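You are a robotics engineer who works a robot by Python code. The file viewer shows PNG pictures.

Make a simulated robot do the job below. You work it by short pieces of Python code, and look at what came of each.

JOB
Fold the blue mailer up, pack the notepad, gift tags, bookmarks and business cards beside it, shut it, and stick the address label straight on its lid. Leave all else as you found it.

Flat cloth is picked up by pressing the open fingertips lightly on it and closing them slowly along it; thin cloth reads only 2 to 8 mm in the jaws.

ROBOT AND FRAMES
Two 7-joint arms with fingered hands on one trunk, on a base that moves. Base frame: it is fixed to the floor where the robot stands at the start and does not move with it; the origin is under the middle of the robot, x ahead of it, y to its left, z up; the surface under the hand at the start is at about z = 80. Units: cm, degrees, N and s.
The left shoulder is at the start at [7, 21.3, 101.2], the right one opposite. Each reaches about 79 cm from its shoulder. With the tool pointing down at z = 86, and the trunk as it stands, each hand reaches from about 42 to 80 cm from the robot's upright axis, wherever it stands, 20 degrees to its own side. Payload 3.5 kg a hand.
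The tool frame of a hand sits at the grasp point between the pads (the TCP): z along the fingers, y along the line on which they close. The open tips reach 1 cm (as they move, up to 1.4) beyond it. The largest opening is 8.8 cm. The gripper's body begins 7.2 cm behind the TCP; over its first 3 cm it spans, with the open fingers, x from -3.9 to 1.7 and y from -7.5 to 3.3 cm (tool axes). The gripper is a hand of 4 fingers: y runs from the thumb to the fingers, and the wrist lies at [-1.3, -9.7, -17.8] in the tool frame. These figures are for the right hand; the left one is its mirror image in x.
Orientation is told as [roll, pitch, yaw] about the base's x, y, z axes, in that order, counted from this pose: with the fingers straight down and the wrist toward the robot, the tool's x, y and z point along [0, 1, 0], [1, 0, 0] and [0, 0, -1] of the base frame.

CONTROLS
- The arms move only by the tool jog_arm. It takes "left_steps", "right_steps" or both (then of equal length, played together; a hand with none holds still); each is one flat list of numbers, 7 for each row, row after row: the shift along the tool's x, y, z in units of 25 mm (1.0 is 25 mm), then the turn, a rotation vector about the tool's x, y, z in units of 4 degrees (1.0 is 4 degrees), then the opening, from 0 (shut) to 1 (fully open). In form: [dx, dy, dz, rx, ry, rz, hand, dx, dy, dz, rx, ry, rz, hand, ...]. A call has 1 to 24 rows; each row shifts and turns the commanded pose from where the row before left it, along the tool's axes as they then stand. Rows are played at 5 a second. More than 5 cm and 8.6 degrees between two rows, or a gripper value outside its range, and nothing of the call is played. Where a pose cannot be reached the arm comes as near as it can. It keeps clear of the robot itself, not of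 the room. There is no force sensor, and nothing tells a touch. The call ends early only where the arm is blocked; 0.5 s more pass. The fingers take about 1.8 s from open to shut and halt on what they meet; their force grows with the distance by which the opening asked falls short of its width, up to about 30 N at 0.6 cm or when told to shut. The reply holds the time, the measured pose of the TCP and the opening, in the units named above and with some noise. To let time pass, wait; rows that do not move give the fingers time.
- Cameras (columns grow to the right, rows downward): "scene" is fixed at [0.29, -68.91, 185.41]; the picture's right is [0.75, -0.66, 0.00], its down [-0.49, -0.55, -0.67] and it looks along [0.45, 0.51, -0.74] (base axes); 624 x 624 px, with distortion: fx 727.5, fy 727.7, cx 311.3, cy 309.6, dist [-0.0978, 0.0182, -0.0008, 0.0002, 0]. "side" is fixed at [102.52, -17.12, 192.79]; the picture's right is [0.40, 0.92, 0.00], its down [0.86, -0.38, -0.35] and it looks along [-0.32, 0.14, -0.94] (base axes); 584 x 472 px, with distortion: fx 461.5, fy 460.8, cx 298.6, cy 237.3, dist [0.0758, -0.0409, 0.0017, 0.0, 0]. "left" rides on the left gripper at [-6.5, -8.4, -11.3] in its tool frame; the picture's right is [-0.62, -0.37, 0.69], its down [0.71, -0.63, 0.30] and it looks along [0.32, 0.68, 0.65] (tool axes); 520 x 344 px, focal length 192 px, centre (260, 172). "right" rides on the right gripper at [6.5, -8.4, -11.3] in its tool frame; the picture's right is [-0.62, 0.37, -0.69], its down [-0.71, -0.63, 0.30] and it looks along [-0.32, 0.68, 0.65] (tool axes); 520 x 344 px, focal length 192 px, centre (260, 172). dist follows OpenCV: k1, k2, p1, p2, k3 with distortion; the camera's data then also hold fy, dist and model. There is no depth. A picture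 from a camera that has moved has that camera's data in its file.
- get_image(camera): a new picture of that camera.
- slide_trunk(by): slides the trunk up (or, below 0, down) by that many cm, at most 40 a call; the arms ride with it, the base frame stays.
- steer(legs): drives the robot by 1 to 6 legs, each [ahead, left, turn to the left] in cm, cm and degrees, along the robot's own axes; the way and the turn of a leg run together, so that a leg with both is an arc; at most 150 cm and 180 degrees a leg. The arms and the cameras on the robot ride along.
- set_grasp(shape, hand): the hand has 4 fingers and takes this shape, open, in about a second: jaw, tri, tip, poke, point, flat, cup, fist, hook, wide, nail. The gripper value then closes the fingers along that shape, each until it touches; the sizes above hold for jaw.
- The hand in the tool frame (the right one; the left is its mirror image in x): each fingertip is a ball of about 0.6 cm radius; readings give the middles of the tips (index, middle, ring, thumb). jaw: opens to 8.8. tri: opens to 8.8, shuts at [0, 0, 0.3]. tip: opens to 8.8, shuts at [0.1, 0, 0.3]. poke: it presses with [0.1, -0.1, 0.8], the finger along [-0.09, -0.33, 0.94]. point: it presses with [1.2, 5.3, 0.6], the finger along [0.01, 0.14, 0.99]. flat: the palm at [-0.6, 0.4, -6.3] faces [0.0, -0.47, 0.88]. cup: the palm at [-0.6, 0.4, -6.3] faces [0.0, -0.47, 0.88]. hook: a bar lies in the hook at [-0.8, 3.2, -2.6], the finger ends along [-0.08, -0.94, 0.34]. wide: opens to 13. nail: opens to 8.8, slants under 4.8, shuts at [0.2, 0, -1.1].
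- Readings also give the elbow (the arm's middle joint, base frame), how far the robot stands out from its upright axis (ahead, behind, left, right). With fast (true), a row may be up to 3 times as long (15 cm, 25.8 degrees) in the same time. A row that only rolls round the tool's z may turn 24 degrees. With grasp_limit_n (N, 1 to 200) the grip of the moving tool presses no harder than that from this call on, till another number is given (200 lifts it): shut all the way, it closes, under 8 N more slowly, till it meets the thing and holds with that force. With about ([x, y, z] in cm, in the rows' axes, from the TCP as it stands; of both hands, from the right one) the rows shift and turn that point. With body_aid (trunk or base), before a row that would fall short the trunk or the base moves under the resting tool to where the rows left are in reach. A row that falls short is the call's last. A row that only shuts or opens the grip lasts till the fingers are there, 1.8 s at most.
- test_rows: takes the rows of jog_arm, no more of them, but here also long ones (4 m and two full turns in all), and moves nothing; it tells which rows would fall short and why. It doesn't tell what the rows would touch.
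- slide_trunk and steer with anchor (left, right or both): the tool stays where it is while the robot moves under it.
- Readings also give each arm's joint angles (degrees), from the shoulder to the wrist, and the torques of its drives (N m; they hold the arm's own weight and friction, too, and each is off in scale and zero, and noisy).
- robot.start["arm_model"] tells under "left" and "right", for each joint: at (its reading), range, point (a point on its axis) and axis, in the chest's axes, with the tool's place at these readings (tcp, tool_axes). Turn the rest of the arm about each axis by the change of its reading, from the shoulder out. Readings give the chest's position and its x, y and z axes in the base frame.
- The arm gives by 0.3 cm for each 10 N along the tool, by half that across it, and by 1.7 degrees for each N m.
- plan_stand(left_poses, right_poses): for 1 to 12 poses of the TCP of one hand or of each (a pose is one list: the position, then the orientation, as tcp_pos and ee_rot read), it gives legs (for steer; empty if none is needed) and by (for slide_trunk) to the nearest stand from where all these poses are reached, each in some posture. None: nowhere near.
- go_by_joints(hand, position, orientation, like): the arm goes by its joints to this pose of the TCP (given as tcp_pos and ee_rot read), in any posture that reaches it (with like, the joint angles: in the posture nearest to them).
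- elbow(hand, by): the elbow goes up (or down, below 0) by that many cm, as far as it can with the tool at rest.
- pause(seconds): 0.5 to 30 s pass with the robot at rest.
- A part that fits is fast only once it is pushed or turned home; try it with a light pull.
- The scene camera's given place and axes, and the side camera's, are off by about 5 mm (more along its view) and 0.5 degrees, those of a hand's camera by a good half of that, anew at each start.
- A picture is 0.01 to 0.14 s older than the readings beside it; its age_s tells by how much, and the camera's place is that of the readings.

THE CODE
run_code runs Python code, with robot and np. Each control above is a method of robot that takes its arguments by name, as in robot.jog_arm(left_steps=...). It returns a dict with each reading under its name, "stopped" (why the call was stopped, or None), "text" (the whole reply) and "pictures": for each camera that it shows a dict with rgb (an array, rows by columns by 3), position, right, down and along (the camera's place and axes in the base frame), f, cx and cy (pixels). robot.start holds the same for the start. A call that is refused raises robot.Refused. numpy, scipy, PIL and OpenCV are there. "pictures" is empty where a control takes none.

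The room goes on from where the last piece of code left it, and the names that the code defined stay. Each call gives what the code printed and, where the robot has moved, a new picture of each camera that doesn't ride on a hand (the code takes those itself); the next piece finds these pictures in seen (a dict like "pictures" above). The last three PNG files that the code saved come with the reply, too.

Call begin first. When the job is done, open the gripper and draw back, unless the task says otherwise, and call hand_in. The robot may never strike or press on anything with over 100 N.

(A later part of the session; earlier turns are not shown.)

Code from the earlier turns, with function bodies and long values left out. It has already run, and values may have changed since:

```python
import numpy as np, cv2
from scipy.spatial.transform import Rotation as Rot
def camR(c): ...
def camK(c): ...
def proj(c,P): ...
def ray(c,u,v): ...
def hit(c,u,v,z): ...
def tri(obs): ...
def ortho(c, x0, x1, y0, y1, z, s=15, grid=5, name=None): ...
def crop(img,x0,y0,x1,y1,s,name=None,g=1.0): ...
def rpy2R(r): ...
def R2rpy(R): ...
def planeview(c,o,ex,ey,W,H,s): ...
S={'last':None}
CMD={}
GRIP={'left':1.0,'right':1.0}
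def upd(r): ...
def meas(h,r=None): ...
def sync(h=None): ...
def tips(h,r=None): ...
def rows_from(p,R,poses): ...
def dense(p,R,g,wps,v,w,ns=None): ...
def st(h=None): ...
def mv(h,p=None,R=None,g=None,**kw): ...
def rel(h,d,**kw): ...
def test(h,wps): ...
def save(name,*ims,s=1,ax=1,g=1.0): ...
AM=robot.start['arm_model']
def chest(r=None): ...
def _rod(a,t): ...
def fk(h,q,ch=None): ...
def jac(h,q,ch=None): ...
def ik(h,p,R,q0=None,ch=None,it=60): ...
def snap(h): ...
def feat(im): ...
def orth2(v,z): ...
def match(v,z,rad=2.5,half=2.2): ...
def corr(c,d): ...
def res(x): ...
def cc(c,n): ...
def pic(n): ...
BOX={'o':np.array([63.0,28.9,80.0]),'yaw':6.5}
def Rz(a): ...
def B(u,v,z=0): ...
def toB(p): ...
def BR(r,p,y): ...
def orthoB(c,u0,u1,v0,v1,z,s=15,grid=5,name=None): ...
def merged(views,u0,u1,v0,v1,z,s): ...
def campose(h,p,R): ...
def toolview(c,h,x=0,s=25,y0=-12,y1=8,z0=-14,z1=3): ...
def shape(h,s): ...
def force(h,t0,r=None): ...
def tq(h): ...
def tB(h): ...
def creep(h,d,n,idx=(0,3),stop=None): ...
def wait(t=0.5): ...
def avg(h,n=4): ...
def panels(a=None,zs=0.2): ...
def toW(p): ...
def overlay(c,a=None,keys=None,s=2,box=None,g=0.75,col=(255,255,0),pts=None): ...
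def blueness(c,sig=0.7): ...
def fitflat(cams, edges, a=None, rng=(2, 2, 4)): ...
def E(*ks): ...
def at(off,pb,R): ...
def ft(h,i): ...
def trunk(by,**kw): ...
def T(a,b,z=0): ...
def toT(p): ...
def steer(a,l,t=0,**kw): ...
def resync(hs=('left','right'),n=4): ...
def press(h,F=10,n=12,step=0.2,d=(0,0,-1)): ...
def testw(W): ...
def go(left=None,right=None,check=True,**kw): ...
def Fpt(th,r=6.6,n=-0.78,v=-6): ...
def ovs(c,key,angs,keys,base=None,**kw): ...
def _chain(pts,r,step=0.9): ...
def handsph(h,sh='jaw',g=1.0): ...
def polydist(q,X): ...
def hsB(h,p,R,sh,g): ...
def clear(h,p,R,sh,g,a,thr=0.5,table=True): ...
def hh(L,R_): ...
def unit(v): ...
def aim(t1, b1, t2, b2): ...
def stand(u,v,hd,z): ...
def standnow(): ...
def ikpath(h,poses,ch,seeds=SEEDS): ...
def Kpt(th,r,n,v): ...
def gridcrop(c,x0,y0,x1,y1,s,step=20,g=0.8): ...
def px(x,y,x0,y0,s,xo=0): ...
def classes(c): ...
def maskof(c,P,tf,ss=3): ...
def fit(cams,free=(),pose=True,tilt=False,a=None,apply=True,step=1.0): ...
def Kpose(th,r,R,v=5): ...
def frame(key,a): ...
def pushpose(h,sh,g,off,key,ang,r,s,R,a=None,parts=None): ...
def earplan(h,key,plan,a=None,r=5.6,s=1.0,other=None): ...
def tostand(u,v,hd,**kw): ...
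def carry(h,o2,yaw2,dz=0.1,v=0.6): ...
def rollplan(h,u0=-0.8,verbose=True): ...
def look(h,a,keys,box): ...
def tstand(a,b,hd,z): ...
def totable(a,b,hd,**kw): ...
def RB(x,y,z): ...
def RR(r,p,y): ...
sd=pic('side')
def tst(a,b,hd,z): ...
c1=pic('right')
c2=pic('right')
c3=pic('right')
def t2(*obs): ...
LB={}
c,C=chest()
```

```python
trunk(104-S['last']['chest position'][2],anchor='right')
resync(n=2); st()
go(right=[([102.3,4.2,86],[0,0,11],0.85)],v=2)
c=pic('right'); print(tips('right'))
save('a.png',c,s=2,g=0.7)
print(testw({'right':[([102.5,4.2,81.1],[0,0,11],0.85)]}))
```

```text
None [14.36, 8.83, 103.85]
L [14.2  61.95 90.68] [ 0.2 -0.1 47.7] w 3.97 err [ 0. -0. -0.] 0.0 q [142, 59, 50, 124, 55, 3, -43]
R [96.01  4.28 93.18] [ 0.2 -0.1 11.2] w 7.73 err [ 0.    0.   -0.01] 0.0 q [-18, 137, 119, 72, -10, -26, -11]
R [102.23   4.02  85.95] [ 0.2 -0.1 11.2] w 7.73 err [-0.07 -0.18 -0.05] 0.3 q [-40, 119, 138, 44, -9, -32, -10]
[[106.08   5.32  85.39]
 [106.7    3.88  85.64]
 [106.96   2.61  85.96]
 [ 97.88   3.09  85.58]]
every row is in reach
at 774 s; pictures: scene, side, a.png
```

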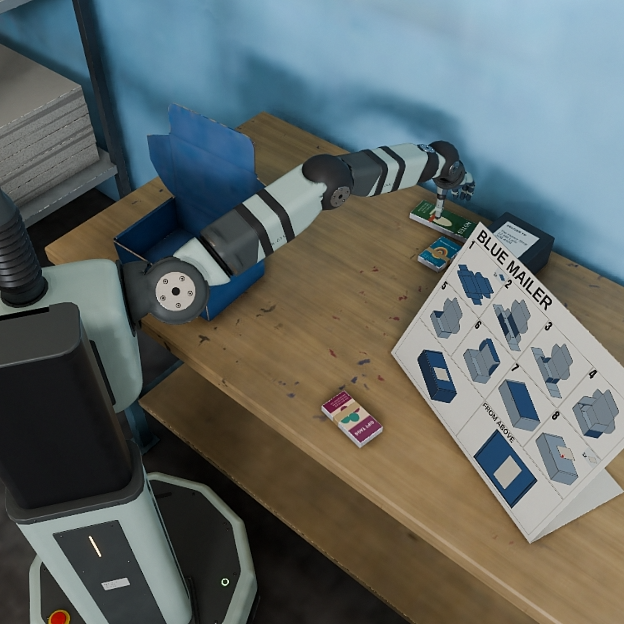

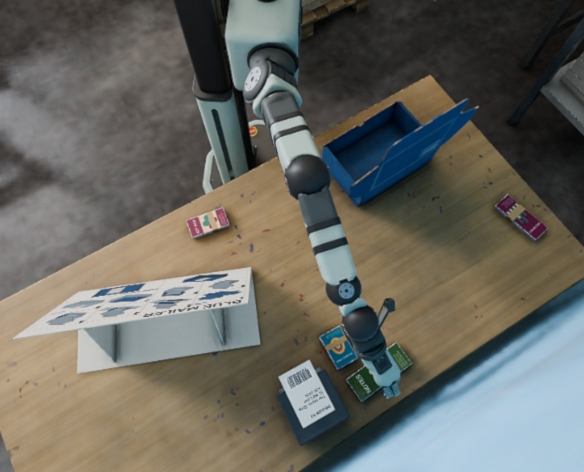

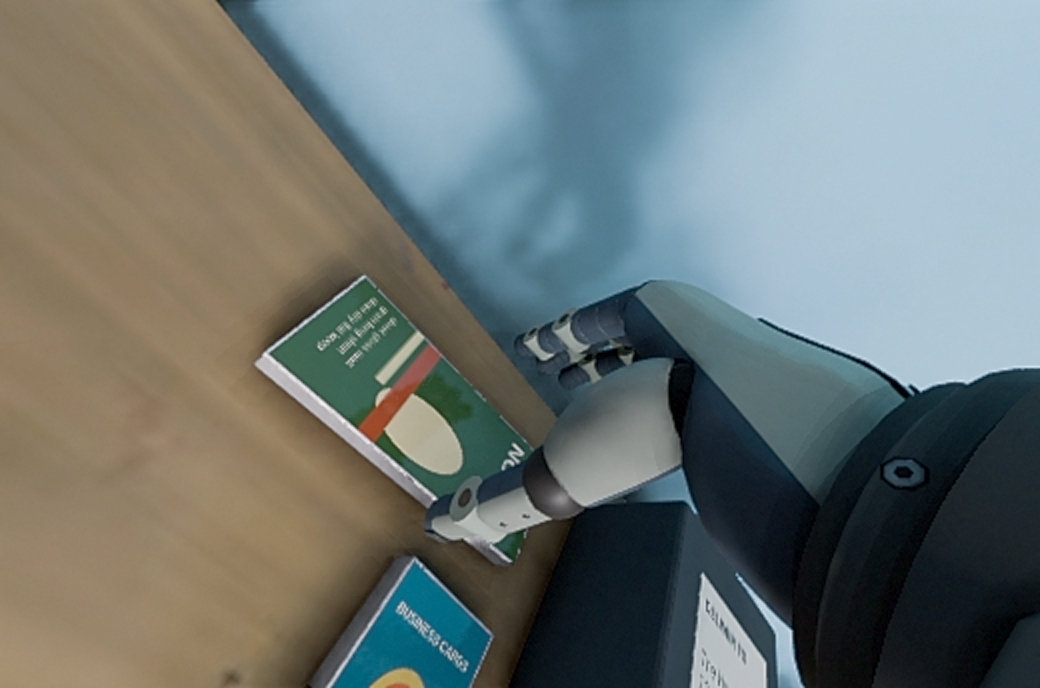

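```python
go(right=[([102.5,4.6,83],[0,0,11],0.85),([102.5,4.6,81.25],[0,0,11],0.85)],v=1)
print(tips('right'))
mv('right',None,None,0.0,grasp_limit_n=12); wait(0.8); st('right'); print(tips('right'))
go(right=[([102.3,4.6,84],None,0.0),([99,5,89],None,0.0)],v=1.2)
c=pic('right'); save('a.png',c,s=2,g=0.7)
```

```text
R [102.51   4.38  81.03] [ 0.2 -0.1 11.2] w 7.73 err [ 0.01 -0.22 -0.22] 0.3 q [-52, 116, 146, 41, -10, -28, -10]
[[106.36   5.68  80.47]
 [106.98   4.24  80.72]
 [107.24   2.97  81.04]
 [ 98.16   3.45  80.66]]
R [102.52   4.41  81.08] [ 0.2 -0.1 11.2] w 6.12 err [ 0.02 -0.19 -0.17] 0.3 q [-51, 116, 146, 41, -10, -28, -10]
R [102.45   4.59  81.09] [ 0.3 -0.1 11.2] w 5.95 err [-0.05 -0.01 -0.16] 0.4 q [-51, 116, 146, 41, -10, -28, -10]
[[105.91   5.75  80.47]
 [105.86   4.26  80.78]
 [106.17   2.97  81.18]
 [ 99.25   4.07  80.78]]
R [98.74  4.74 88.85] [-0.2  0.2 11.2] w 5.99 err [-0.26 -0.26 -0.15] 0.3 q [-30, 130, 123, 62, -14, -25, -6]
at 780 s; pictures: scene, side, a.png
```

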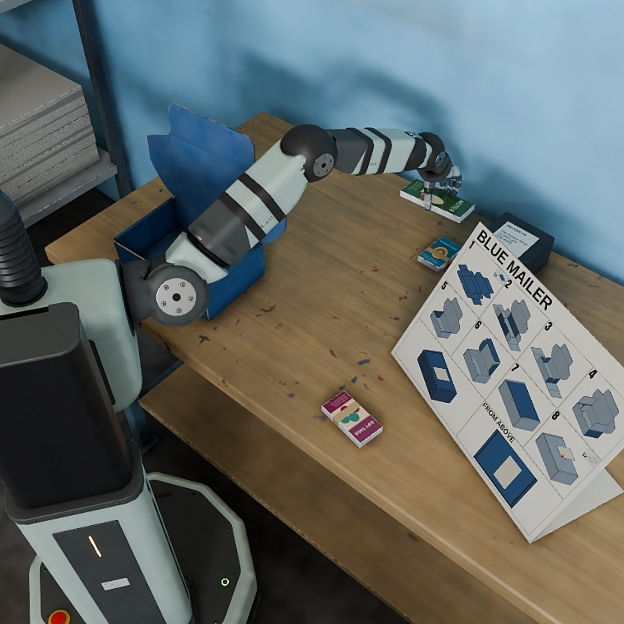

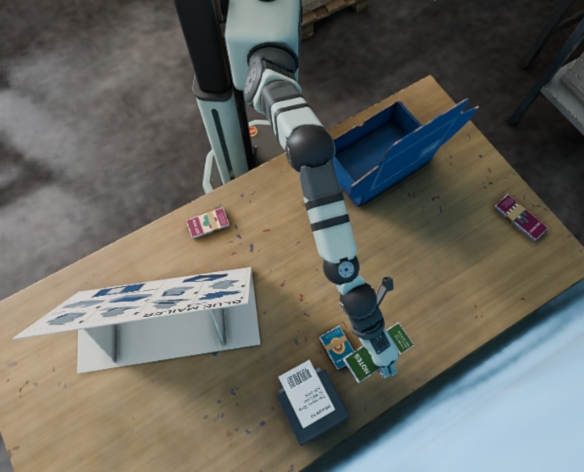

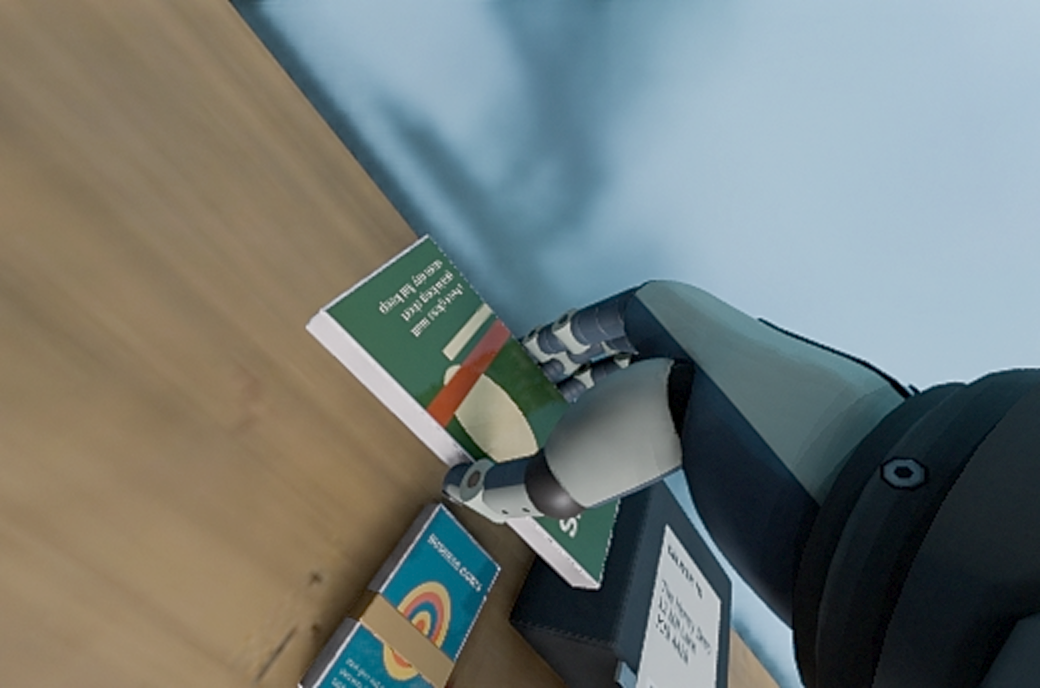

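```python
trunk(13); GRIP['right']=0.0
mv('right',[84,1,100],[0,0,11],0.0,v=2.5)
print(S['last']['right_elbow'])
totable(-36,-43,35,anchor='right')
st(); print(S['last']['right_elbow'],S['last']['chest position'])
```

```text
None [14.42, 9.04, 116.81]
R [ 83.85   1.01 100.06] [-0.1 -0.3 10.7] w 5.8 err [-0.15  0.01  0.06] 0.4 q [-10, 147, 105, 109, -17, -2, -19]
[54.95, 1.33, 139.61]
leg [-6.39  9.12] -19.9 ends at table a,b [-36. -43.]
steer None [3.37, 9.17, 43.3]
[-52.1 -10.2  32.  116.9]
table stand [-35.71 -43.11] 35.099999999999994
L [ 21.3   59.06 103.61] [ 0.1 -0.2 27.8] w 3.97 err [-0.12  0.05  0.12] 0.2 q [142, 59, 50, 124, 55, 3, -43]
R [ 84.21   0.88 100.03] [ 0.  -0.1 10.4] w 5.78 err [ 0.21 -0.12  0.03] 0.6 q [-45, 146, 148, 70, -10, -19, -5]
[48.71, -1.95, 131.96] [3.5, 9.24, 116.86]
at 788 s; pictures: scene, side
```

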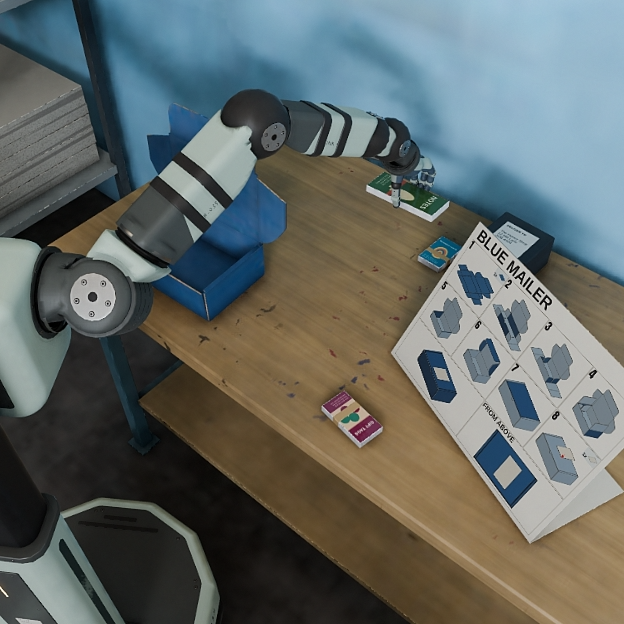

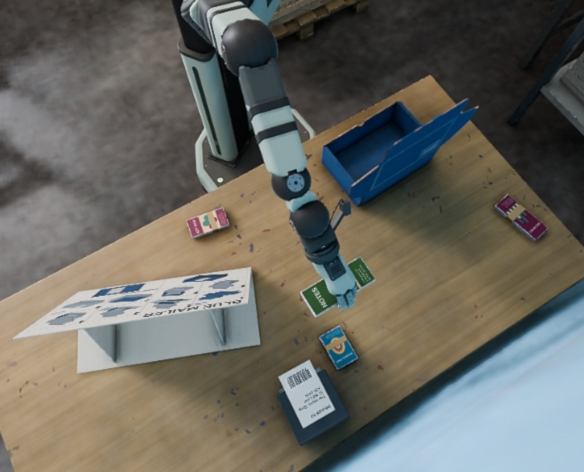

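```python
r=upd(robot.elbow(hand='right',by=-8)); print(r['text'][:200]); st('right'); print(S['last']['right_elbow'])
```

```text
time_s: 788.4
left_tcp_pos: [21.29, 59.07, 103.62]
left_ee_rot: [0.0, -0.2, 27.8]
left_grip_width: 3.97
left_shape: jaw
left_fingertips: [[-0.48, 2.66, 0.35], [1.03, 2.56, 0.3], [2.31, 2.59, 0.0], [-0
R [ 84.2    0.86 100.04] [-0.1 -0.1 10.4] w 5.85 err [ 0.2  -0.14  0.04] 0.6 q [-45, 146, 148, 70, -10, -19, -5]
[48.71, -1.95, 131.96]
at 788 s; pictures: scene, side
```

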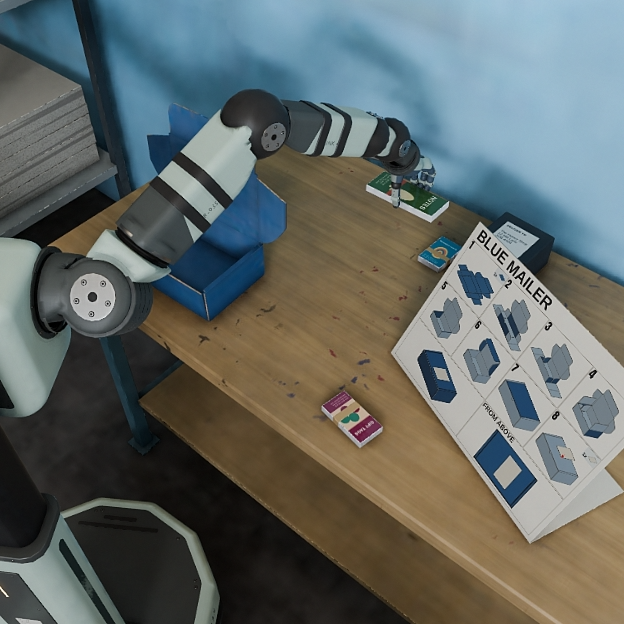

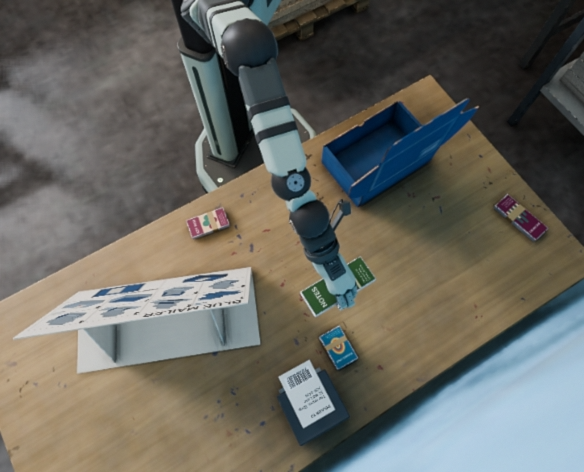

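```python
print([l for l in r['text'].split('\n') if not l.startswith(('left_','right_'))])
def selfmotion(h,p,R,q0,ch,n=40,step=6,sgn=1):
    q=np.array(q0,float); prev=None; out=[]
    for k in range(n):
        for it in range(30):
            J,pp,RR_=jac(h,q,ch); e=np.r_[p-pp,20*Rot.from_matrix(R@RR_.T).as_rotvec()]; J=J.copy(); J[3:]*=20
            if np.linalg.norm(e)<0.01: break
            if np.linalg.norm(e)>5: e*=5/np.linalg.norm(e)
            q=q+np.degrees(np.linalg.pinv(J)@e)
        nv=np.linalg.svd(J)[2][-1]
        if prev is None: nv=nv*np.sign(nv[0])*sgn
        elif nv@prev<0: nv=-nv
        prev=nv; out.append((q.copy(),fk(h,q,ch)[2][3])); q=q+nv*step
    return out
q0=S['last']['right_joint angles']
for P in ([84,1,100],[78,-3,96],[74,-3,90]):
    print(P)
    q,e=ik('right',np.array(P),rpy2R([0,0,11]),q0,it=100)
    for qq,el in selfmotion('right',np.array(P),rpy2R([0,0,11]),q,chest(),n=22,step=10)[::2]: print(qq.round(),el.round())
```

```text
['time_s: 788.4', 'right hand out of reach, approached as far as the arm can: row 1', 'trunk travel left (down, up): [-73.3, 10.7]', 'robot x, y, heading: [3.38, 9.17, 43.3]', 'stands out: [58.2, 26.5, 52.9, 67.0]', 'chest position: [3.49, 9.24, 116.86]', 'chest axes: [[0.7286, 0.685, -0.0031], [-0.685, 0.7286, 0.0007], [0.0027, 0.0016, 1.0]]']
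[84, 1, 100]
[-47. 147. 146.  69. -13. -19.  -3.] [ 49.  -1. 132.]
[-43. 142. 156.  69.  -1. -20. -13.] [ 49.  -4. 132.]
[-40. 136. 166.  69.  12. -19. -24.] [ 49.  -6. 131.]
[-40. 130. 177.  68.  23. -17. -34.] [ 49.  -8. 130.]
[-41. 125. 189.  66.  34. -14. -43.] [ 49. -10. 128.]
[-44. 120. 202.  63.  43. -10. -52.] [ 50. -11. 126.]
[-50. 116. 217.  61.  50.  -5. -59.] [ 50. -12. 124.]
[-57. 113. 232.  59.  56.   0. -65.] [ 50. -12. 123.]
[-66. 112. 248.  57.  60.   6. -71.] [ 50. -12. 121.]
[-75. 111. 264.  55.  64.  11. -76.] [ 51. -12. 120.]
[-84. 111. 280.  54.  67.  16. -80.] [ 51. -12. 119.]
[78, -3, 96]
[-37. 144. 142.  89. -11.  -6. -13.] [ 47.  -5. 134.]
[-31. 137. 149.  89.   1.  -6. -22.] [ 47.  -8. 133.]
[-25. 129. 157.  89.  14.  -5. -31.] [ 46. -12. 132.]
[-20. 121. 165.  88.  26.  -3. -40.] [ 46. -15. 129.]
[-17. 112. 174.  86.  38.   1. -49.] [ 46. -18. 126.]
[-17. 104. 186.  85.  48.   6. -57.] [ 46. -19. 123.]
[-24.  98. 200.  83.  55.  10. -62.] [ 46. -20. 121.]
[-35.  96. 215.  82.  58.  13. -65.] [ 46. -20. 119.]
[-48.  94. 230.  82.  60.  14. -66.] [ 46. -20. 118.]
[-61.  94. 245.  82.  61.  15. -67.] [ 46. -20. 118.]
[-74.  93. 260.  81.  62.  16. -68.] [ 46. -20. 118.]
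[74, -3, 90]
[-42. 143. 142.  98. -14.   7. -15.] [ 48.  -4. 132.]
[-34. 135. 148.  98.  -2.   6. -23.] [ 48.  -9. 132.]
[-27. 126. 154.  98.  10.   7. -32.] [ 47. -13. 130.]
[-19. 116. 159.  97.  22.   8. -40.] [ 46. -17. 127.]
[ -9. 107. 162.  97.  33.  12. -49.] [ 45. -20. 124.]
[  4.  99. 159.  96.  42.  15. -55.] [ 45. -21. 121.]
[ 19.  95. 148.  95.  46.  17. -58.] [ 45. -22. 119.]
[ 34.  94. 135.  95.  48.  18. -60.] [ 45. -22. 118.]
[ 49.  93. 122.  95.  49.  19. -61.] [ 44. -22. 117.]
[ 63.  93. 108.  94.  50.  19. -61.] [ 44. -22. 117.]
[ 78.  93.  95.  94.  51.  20. -62.] [ 44. -22. 117.]
at 788 s; pictures: none, as the robot has not moved
```

```python
for P in ([70,-3,92],[66,-3,92],[62,-3,92],[66,-6,90],[60,-6,92],[60,-3,96]):
    q,e=ik('right',np.array(P),rpy2R([0,0,11]),q0,it=150)
    sm=selfmotion('right',np.array(P),rpy2R([0,0,11]),q,chest(),n=30,step=8)
    Q=np.array([s[0] for s in sm]); print(P,round(e,2),q.round(),'max q2,q3',Q[:,1].max().round(),Q[:,2].max().round(),'end',Q[-1].round(),sm[-1][1].round())
```

```text
[70, -3, 92] 0.0 [-28. 141. 141. 110.  -6.  10. -22.] max q2,q3 141.0 149.0 end [133. 101.  54. 105.  66.  27. -61.] [ 42. -24. 113.]
[66, -3, 92] 0.01 [-19. 139. 139. 119.  -0.  16. -26.] max q2,q3 139.0 142.0 end [151. 112.  48. 114.  82.  35. -58.] [ 40. -24. 108.]
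[62, -3, 92] 0.02 [ 23. 117. 130. 128.  34.  24. -39.] max q2,q3 140.0 131.0 end [193. 140.  48. 119. 136.  49. -49.] [ 42. -12.  97.]
[66, -6, 90] 0.03 [  6. 120. 131. 117.  17.  17. -43.] max q2,q3 136.0 131.0 end [181. 136.  53. 107. 108.  51. -75.] [ 40. -16.  97.]
[60, -6, 92] 0.01 [  8. 131. 124. 131.  10.  22. -40.] max q2,q3 138.0 124.0 end [183. 138.  58. 124. 130.  43. -54.] [ 39. -16.  97.]
[60, -3, 96] 0.02 [ 36. 120. 131. 134.  47.  20. -34.] max q2,q3 139.0 131.0 end [206. 139.  46. 128. 154.  38. -34.] [ 45. -10.  99.]
at 788 s; pictures: none, as the robot has not moved
```

```python
go(right=[([70,-1,96],[0,0,11],0.0),([60,-3,94],[0,0,11],0.0)],v=2.5)
print(S['last']['right_elbow'])
if S['last']['right_joint angles'][0]<70:
    r=upd(robot.elbow(hand='right',by=-8)); st('right'); print(S['last']['right_elbow'])
```

```text
R [60.16 -2.96 93.91] [-0.1 -0.1 10.4] w 5.79 err [ 0.16  0.04 -0.09] 0.6 q [2, 135, 134, 134, 14, 22, -30]
[39.04, -17.26, 136.55]
R [60.18 -3.   93.88] [-0.1 -0.1 10.4] w 5.79 err [ 0.18  0.   -0.12] 0.6 q [34, 118, 127, 133, 42, 24, -36]
[37.52, -24.52, 127.83]
at 793 s; pictures: scene, side
```

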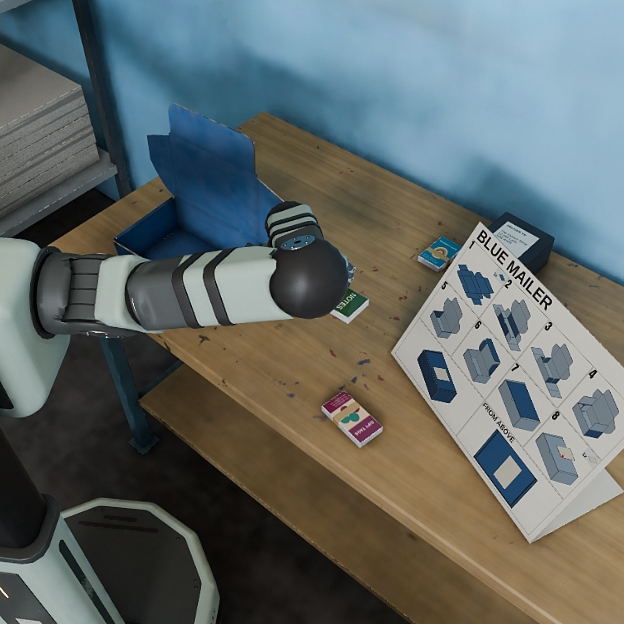

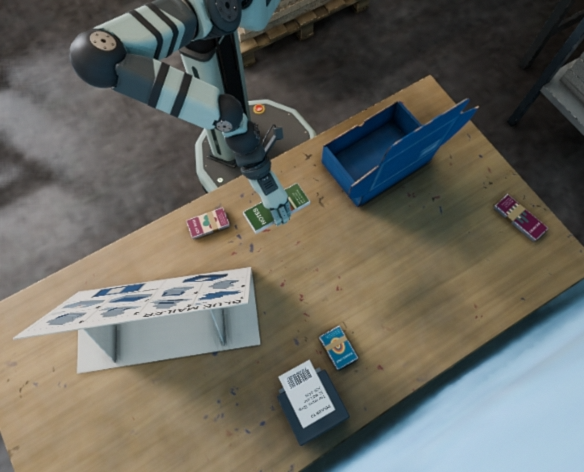

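```python
r=upd(robot.elbow(hand='right',by=-7)); st('right'); print(S['last']['right_elbow'])
tostand(-55,-3,8,anchor='right'); st()
sd=pic('side'); sc=pic('scene'); fit([sd,sc],free=('K',),apply=False)
for u in (2,2.5,3):
    R=BR(0,0,0)
    print(u,clear('right',B(u,0,1.4),R,'jaw',0.78,{},1.0,False))
print(testw({'right':[(B(-3,-22,16),R,0),(B(-3,0,16),R,0),(B(2,0,12),R,0),(B(2,0,1.5),R,0)]}))
```

```text
R [60.02 -3.   93.94] [ 0.  -0.1 10.4] w 5.79 err [ 0.02  0.   -0.06] 0.6 q [65, 111, 110, 132, 59, 26, -39]
[37.14, -27.54, 121.33]
leg [-0.32  7.85] -23.95784254088289 ends at table a,b [-39.05 -36.1 ]
steer None [-1.23, 15.45, 19.3]
[-55.1  -3.1   8.  116.9]
L [ 35.63  53.97 103.47] [ 0.1 -0.3  4.1] w 3.97 err [-0.09  0.15 -0.02] 0.3 q [142, 59, 50, 124, 55, 3, -43]
R [60.15 -2.84 93.88] [ 0.1  0.  10.3] w 5.82 err [ 0.15  0.16 -0.12] 0.7 q [72, 72, 115, 105, 69, 26, -57]
fit {'x': 0.06, 'y': -0.17, 'yaw': -0.14, 'K': 86.82}
2 K:idx0.8,mid0.8,ring0.8
2.5 K:idx0.3,mid0.3,ring0.3
3 K:idx-0.2,mid-0.2,ring-0.2
every row is in reach
at 798 s; pictures: scene, side
```

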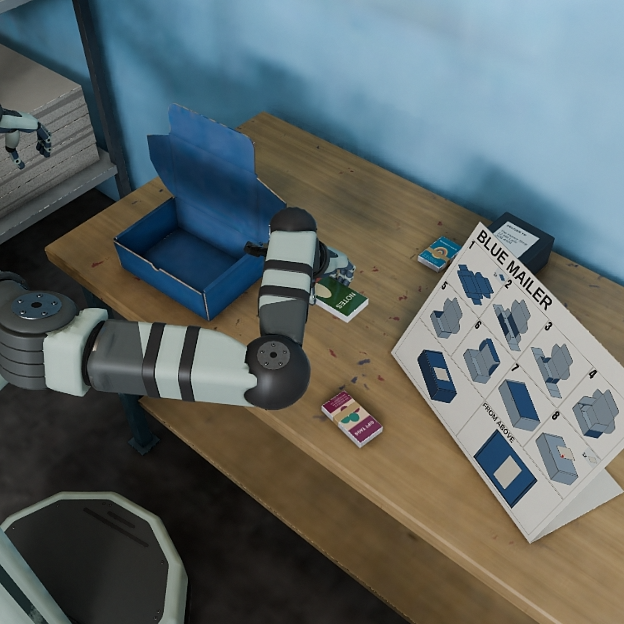

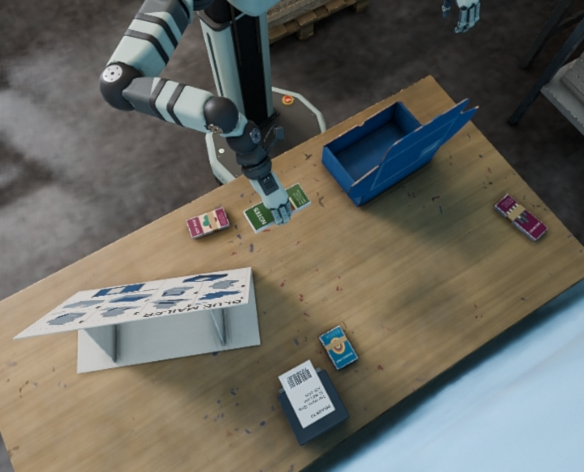

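```python
R=BR(0,0,0.7)
go(right=[(B(-3,-24,15),R,0),(B(-2,0,15),R,0),(B(1.8,0.3,11),R,0),(B(1.8,0.3,3.2),R,0)],v=2.2)
c=pic('right'); save('a.png',overlay(c,keys=['floor','K','L','Li','F'],box=(0,0,520,344),s=2,g=0.6)); print(tB('right'))
```

```text
R [54.89 30.38 83.2 ] [ 0.1  0.  11.4] w 5.9 err [0.65 0.28 0.  ] 0.6 q [98, 6, 55, 82, 54, 24, -5]
[[ 6.05  0.8   2.65]
 [ 5.89 -0.61  2.97]
 [ 5.85 -1.84  3.22]
 [-0.64  0.42  2.93]]
at 804 s; pictures: scene, side, a.png
```

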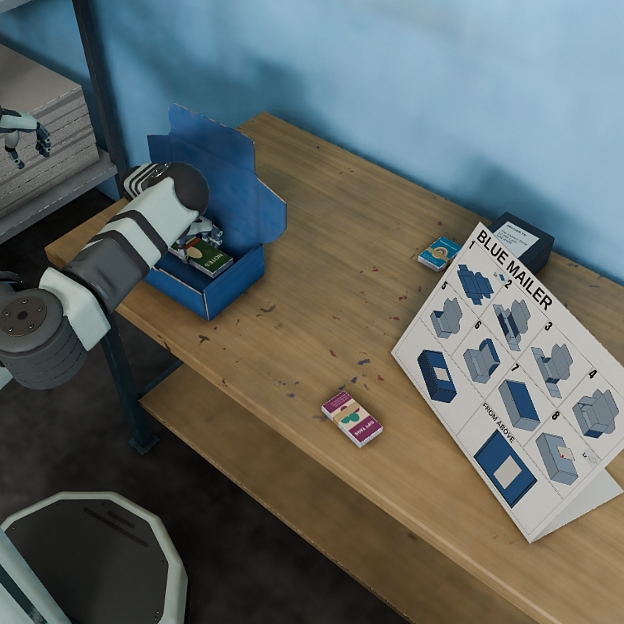

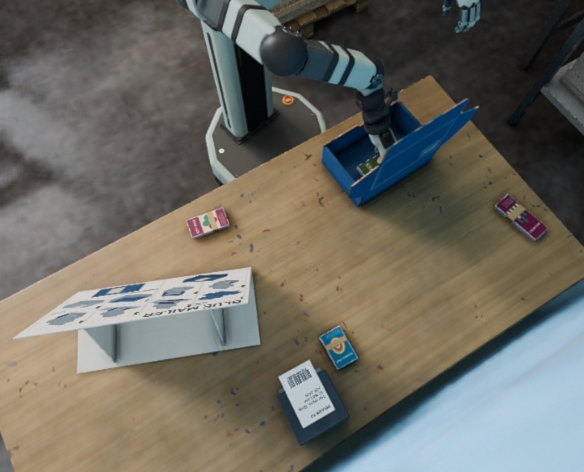

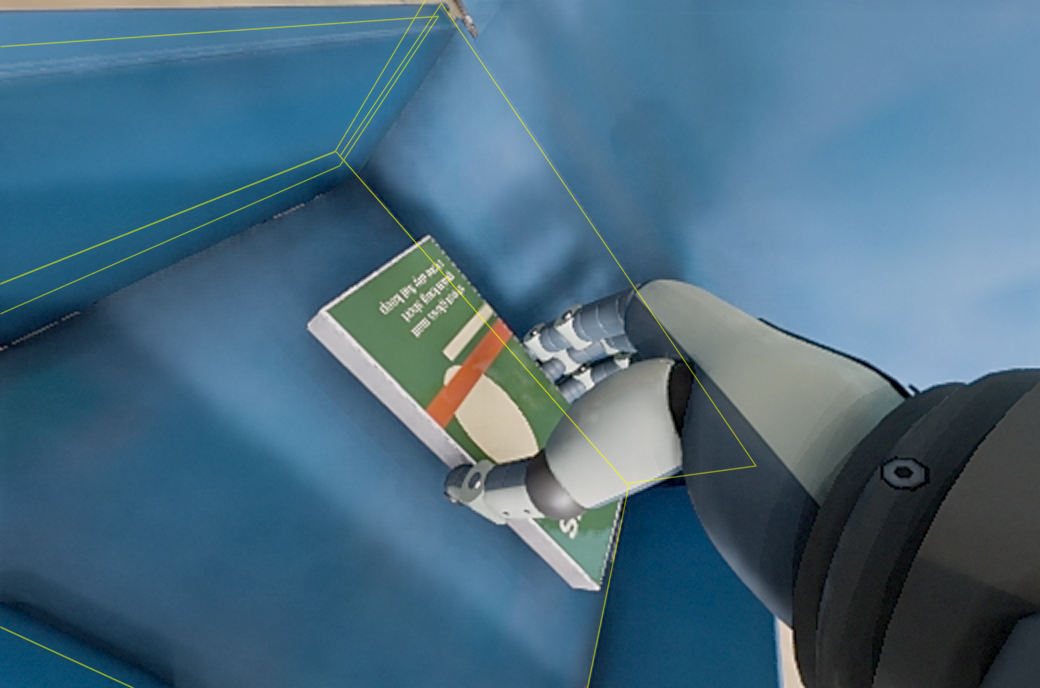

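```python
def nudge(h,target,R=None,n=2,**kw):
    # move so that the MEASURED tcp comes to target
    for i in range(n):
        ps=[meas(h)[0]]
        e=ps[0]-CMD[h][0]
        mv(h,np.array(target)-e,R,quiet=True,**kw)
    print('at',toB(meas(h)[0]),'base',meas(h)[0])
nudge('right',B(2.0,0,2.0),n=1,v=1); nudge('right',B(2.0,0,1.42),n=1,v=0.5)
print(tB('right'))
mv('right',None,None,0.80); wait(0.5); print(tB('right'))
rel('right',Rz(BOX['yaw'])@[0,0,5],v=1.5); rel('right',Rz(BOX['yaw'])@[-2,0,9],v=2.5)
c=pic('right'); sd=pic('side'); sc=pic('scene')
save('a.png',overlay(c,keys=['floor','K','L','Li','F','R','Ri'],box=(0,0,520,344),s=2,g=0.6))
save('b.png',overlay(sd,box=(300,70,490,220),s=4,pts=tB('right')),overlay(sc,box=(100,90,300,330),s=3,pts=tB('right')))
```

```text
at [ 1.89 -0.05  2.03] base [54.4  29.78 82.03]
at [2.05 0.08 1.49] base [54.53 29.94 81.49]
[[ 5.61  0.44  0.94]
 [ 5.45 -0.97  1.26]
 [ 5.41 -2.21  1.5 ]
 [-1.08  0.06  1.22]]
R [54.52 29.94 81.5 ] [ 0.1  0.  11.4] w 7.4 err [0.58 0.29 0.11] 0.6 q [96, 6, 54, 82, 52, 26, -5]
[[ 6.27  0.59  1.04]
 [ 6.16 -0.88  1.26]
 [ 6.06 -2.23  1.43]
 [-2.06  0.12  1.24]]
R [54.37 29.79 86.35] [ 0.1  0.  11.4] w 7.04 err [ 0.43  0.14 -0.04] 0.6 q [103, 7, 56, 87, 57, 23, -2]
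R [52.63 29.39 95.51] [ 0.2  0.  11.4] w 7.04 err [0.65 0.14 0.12] 0.7 q [114, 10, 63, 96, 67, 16, 2]
at 810 s; pictures: scene, side, a.png, b.png
```

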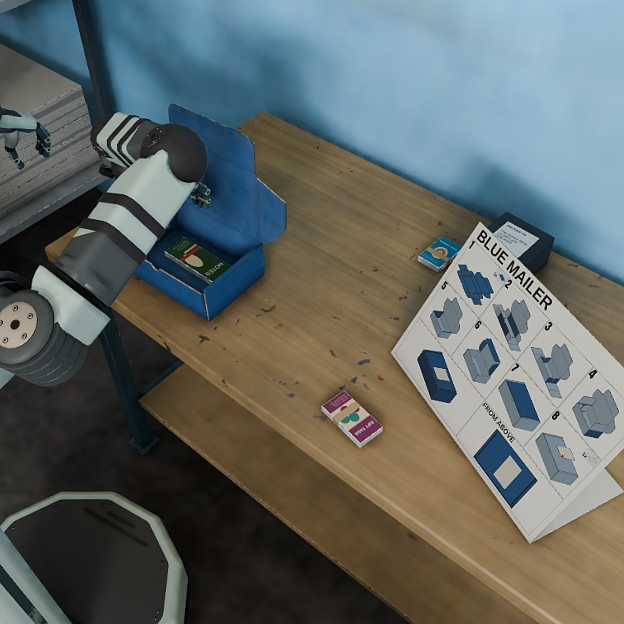

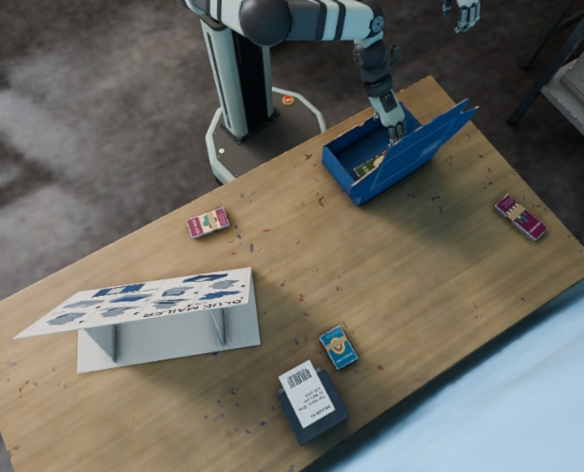

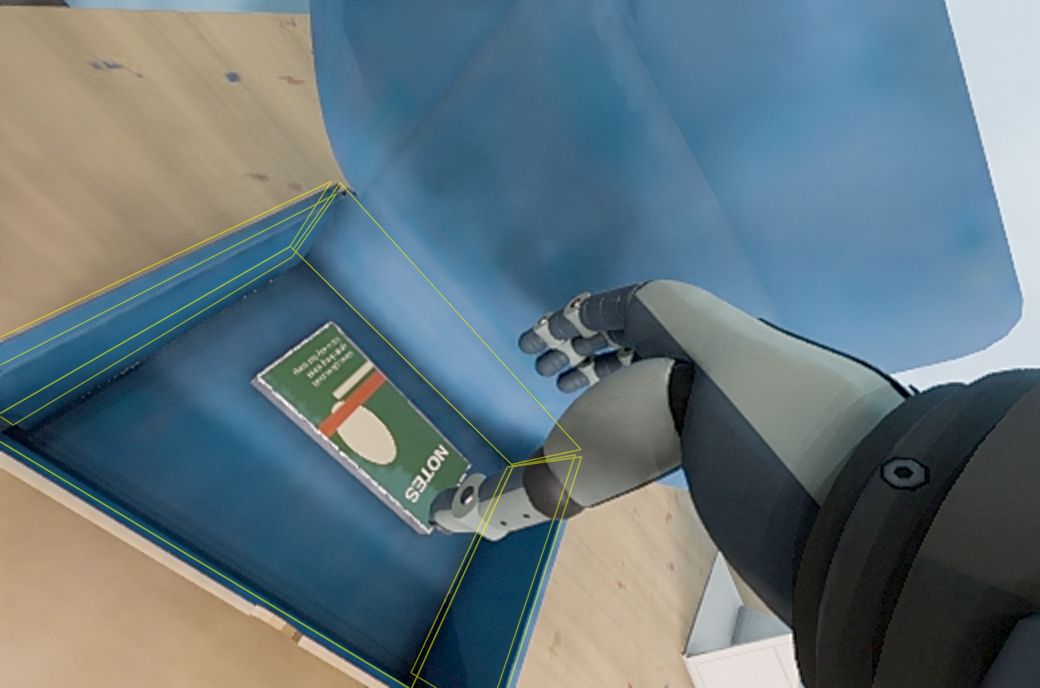

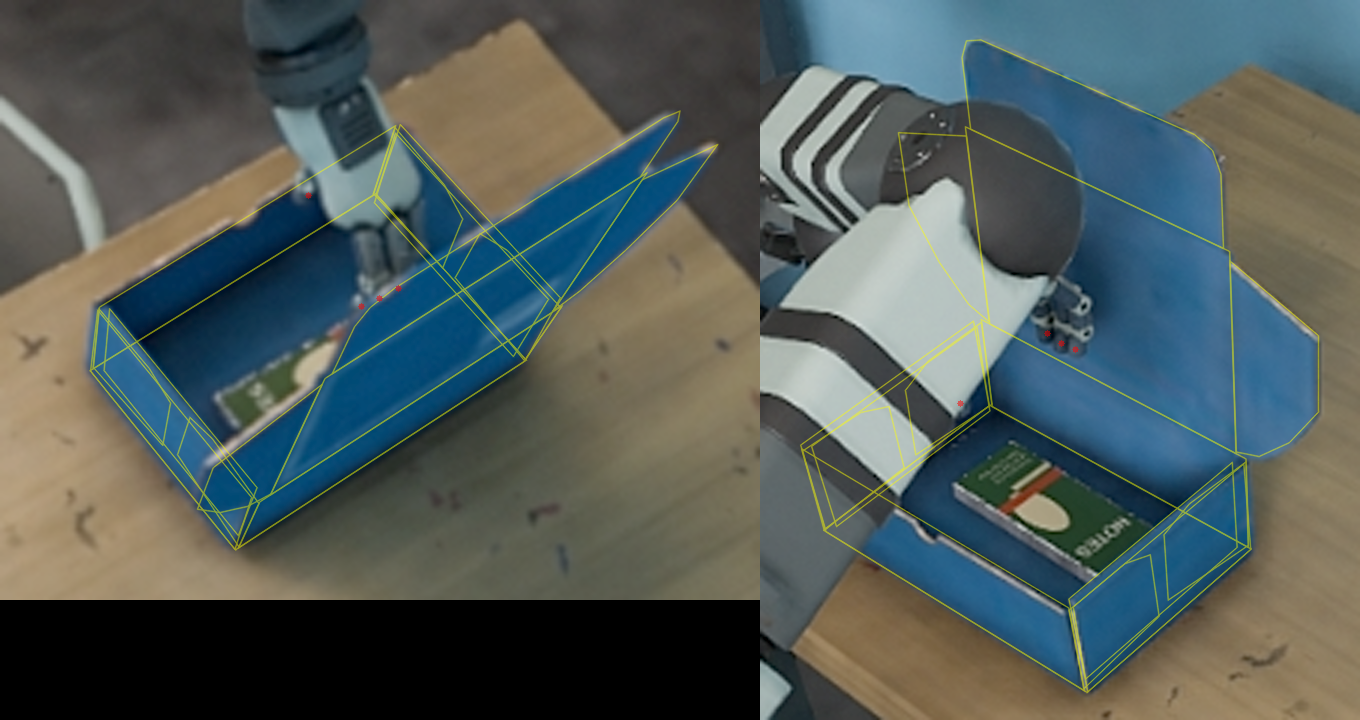

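```python
resync(('right',),n=3)
go(right=[(B(-3,-5,16),BR(0,0,0),0.85),(B(-3,-26,15),BR(0,0,-5),0.85),([50,-19,89],[0,0,0],0.85)],v=3)
c=pic('right'); sd=pic('side')
save('a.png',ortho(c,42,62,-29,-9,81.5,s=30,grid=2),ortho(sd,42,62,-29,-9,81.5,s=30,grid=2),g=0.7)
```

```text
R [ 50.17 -19.27  88.92] [0.1 0.  0.3] w 7.62 err [ 0.17 -0.27 -0.08] 0.3 q [129, 113, 56, 116, 63, 26, -74]
at 816 s; pictures: scene, side, a.png
```

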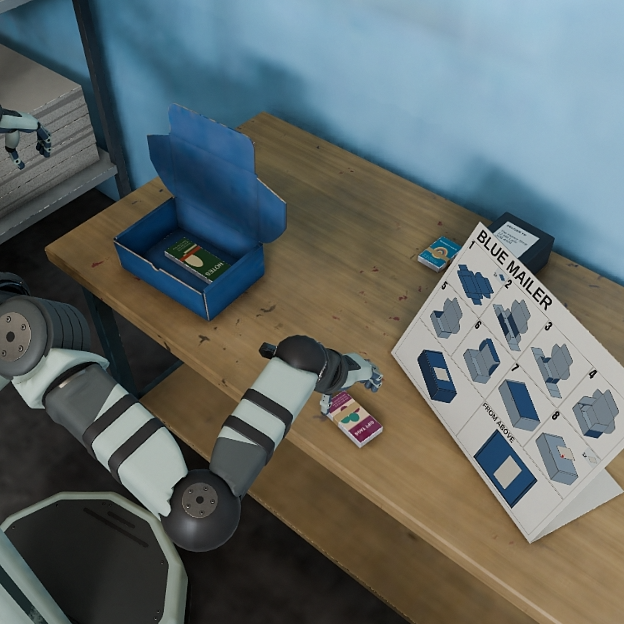

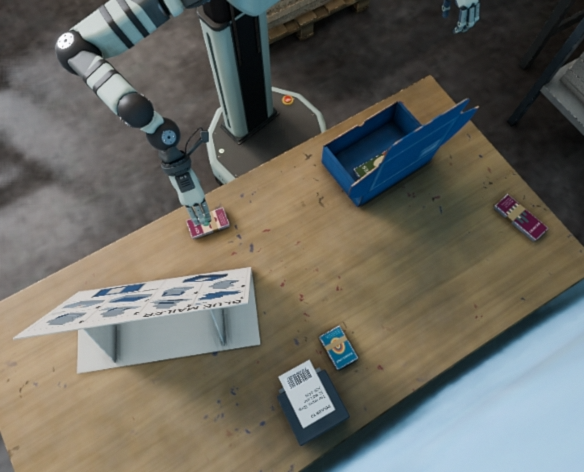

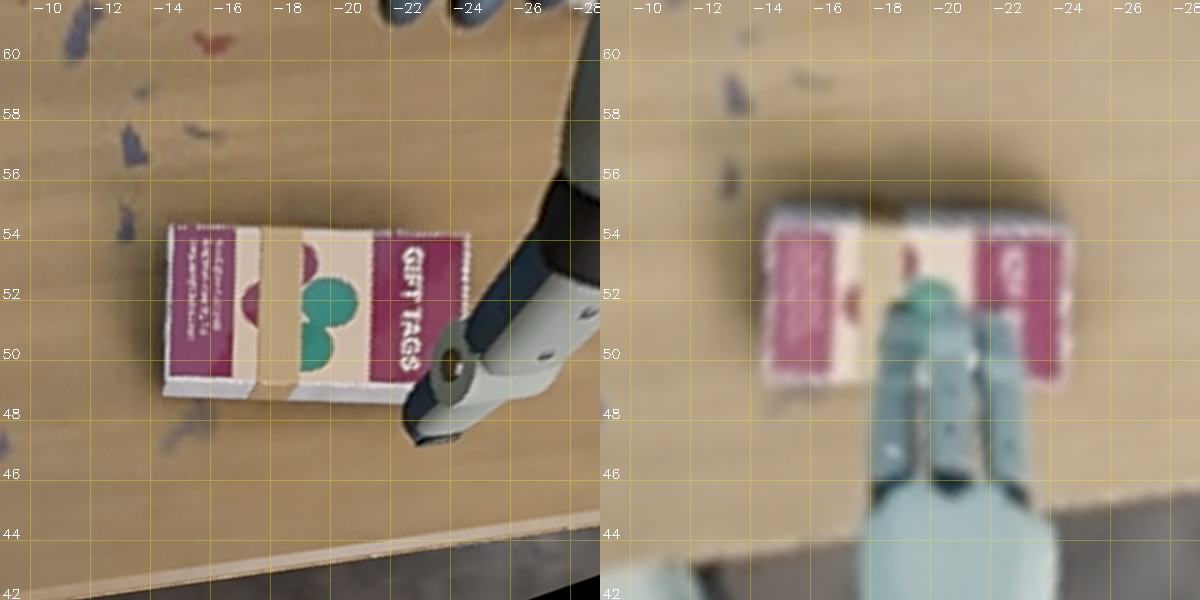

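```python
mv('right',[51.7,-19.1,84],[0,0,-2],0.85,v=2,quiet=True)
nudge('right',[51.8,-19.3,81.1],n=1,v=1); print(tips('right'))
mv('right',None,None,0.0,grasp_limit_n=12); wait(1.0); st('right')
rel('right',[0,0,4],v=1.2)
go(right=[([50,-12,95],[0,0,3],0),(B(-3,-24,15),BR(0,0,0),0),(B(-2,0,15),BR(0,0,0),0),(B(1.8,0,11),BR(0,0,0),0),(B(1.8,-0.3,5),BR(0,0,0),0)],v=2.5)
c=pic('right'); save('a.png',c,s=2,g=0.6)
```

```text
at [-10.36 -47.66   1.29] base [ 51.75 -19.31  81.29]
[[ 56.14 -18.92  80.91]
 [ 56.05 -20.48  81.02]
 [ 55.98 -21.7   81.27]
 [ 47.46 -19.2   81.01]]
R [ 51.75 -19.28  81.26] [-0.4  0.  -2. ] w 4.72 err [ 0.12 -0.04 -0.06] 0.4 q [129, 108, 35, 108, 39, 28, -80]
R [ 51.75 -19.28  81.26] [-0.3 -0.1 -1.9] w 4.6 err [ 0.12 -0.04 -0.06] 0.3 q [129, 108, 35, 108, 39, 28, -80]
R [ 51.81 -19.19  85.15] [-0.3 -0.1 -2. ] w 4.56 err [ 0.18  0.05 -0.17] 0.3 q [128, 109, 45, 112, 50, 28, -76]
R [54.42 29.49 84.84] [ 0.  -0.1 11.2] w 4.56 err [ 0.06 -0.03 -0.16] 0.2 q [100, 8, 56, 86, 56, 25, -3]
at 830 s; pictures: scene, side, a.png
```

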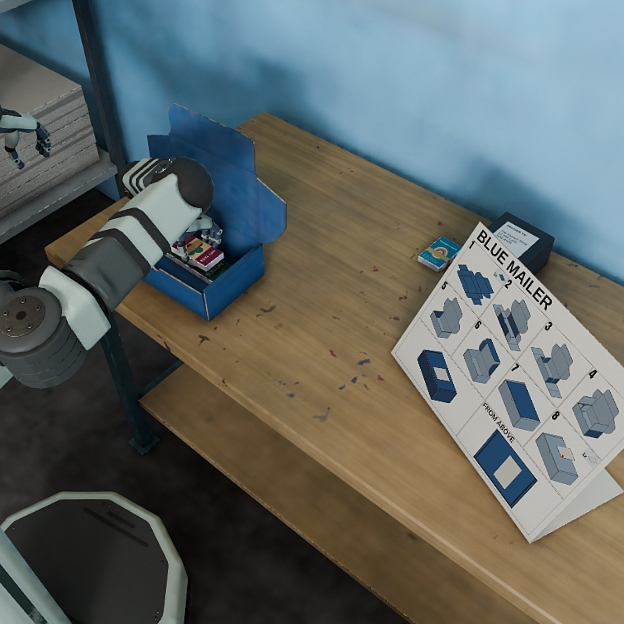

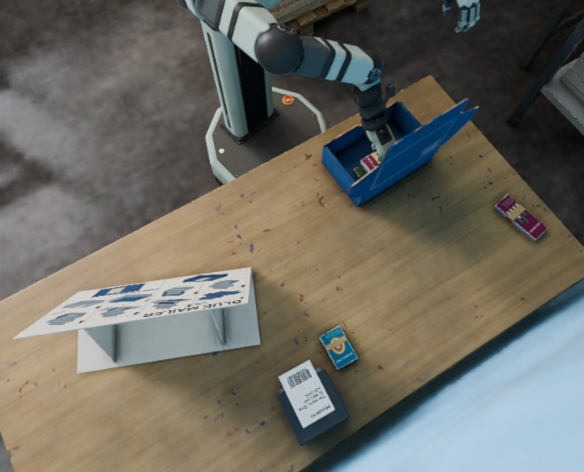

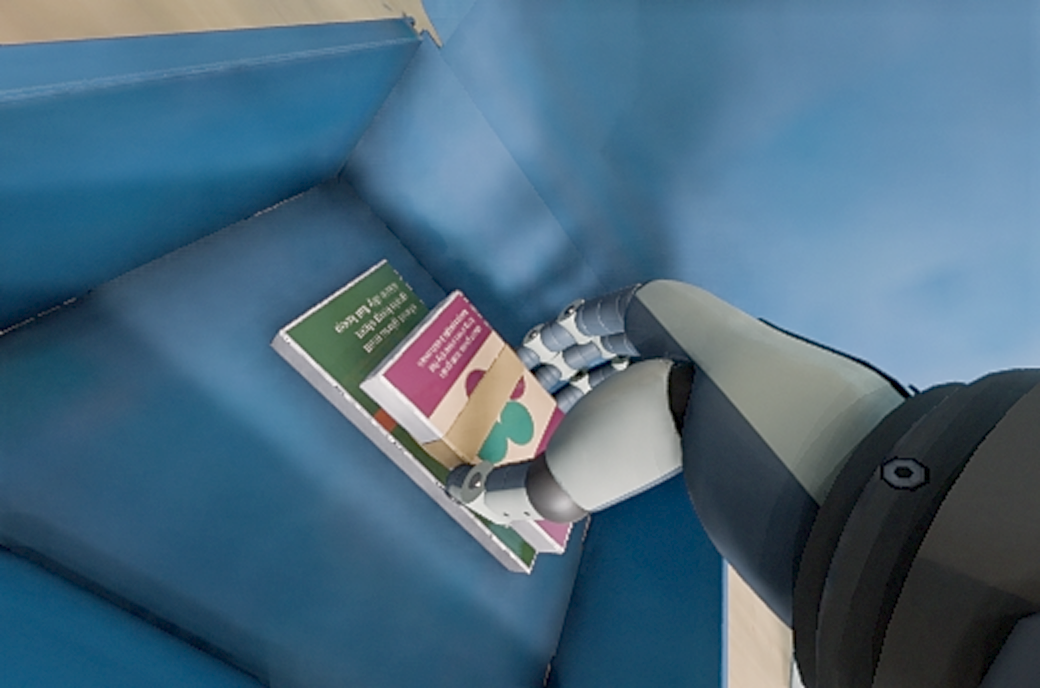

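```python
mv('right',B(2.0,-0.2,3.9),quiet=True,v=0.7)
creep('right',(0,0,-0.2),5,stop=lambda F,e,T: F[2]>3.5)
c=pic('right'); save('a.png',c,s=2,g=0.6)
```

```text
cmd [ 2.  -0.2  3.7] err [ 0.11  0.1  -0.22] F [0. 0. 0.] tips [4.9  0.5  3.17] [-1.   -0.06  3.33] tz [0.31 0.14]
cmd [ 2.  -0.2  3.5] err [ 0.18  0.11 -0.15] F [-1.1 -0.2  1.6] tips [4.97 0.32 3.05] [-0.93 -0.04  3.2 ] tz [0.3  0.14]
cmd [ 2.  -0.2  3.3] err [ 0.09  0.04 -0.07] F [-0.6  0.   0.9] tips [4.89 0.24 2.93] [-1.01 -0.11  3.08] tz [0.3  0.14]
cmd [ 2.  -0.2  3.1] err [ 0.   -0.01 -0.15] F [-0.9 -0.3  1.3] tips [4.8  0.2  2.65] [-1.11 -0.16  2.8 ] tz [0.3  0.14]
cmd [ 2.  -0.2  2.9] err [ 0.08 -0.03  0.02] F [-1.9  0.3  5.7] tips [4.87 0.18 2.63] [-1.03 -0.19  2.77] tz [0.3  0.14]
at 833 s; pictures: scene, side, a.png
```

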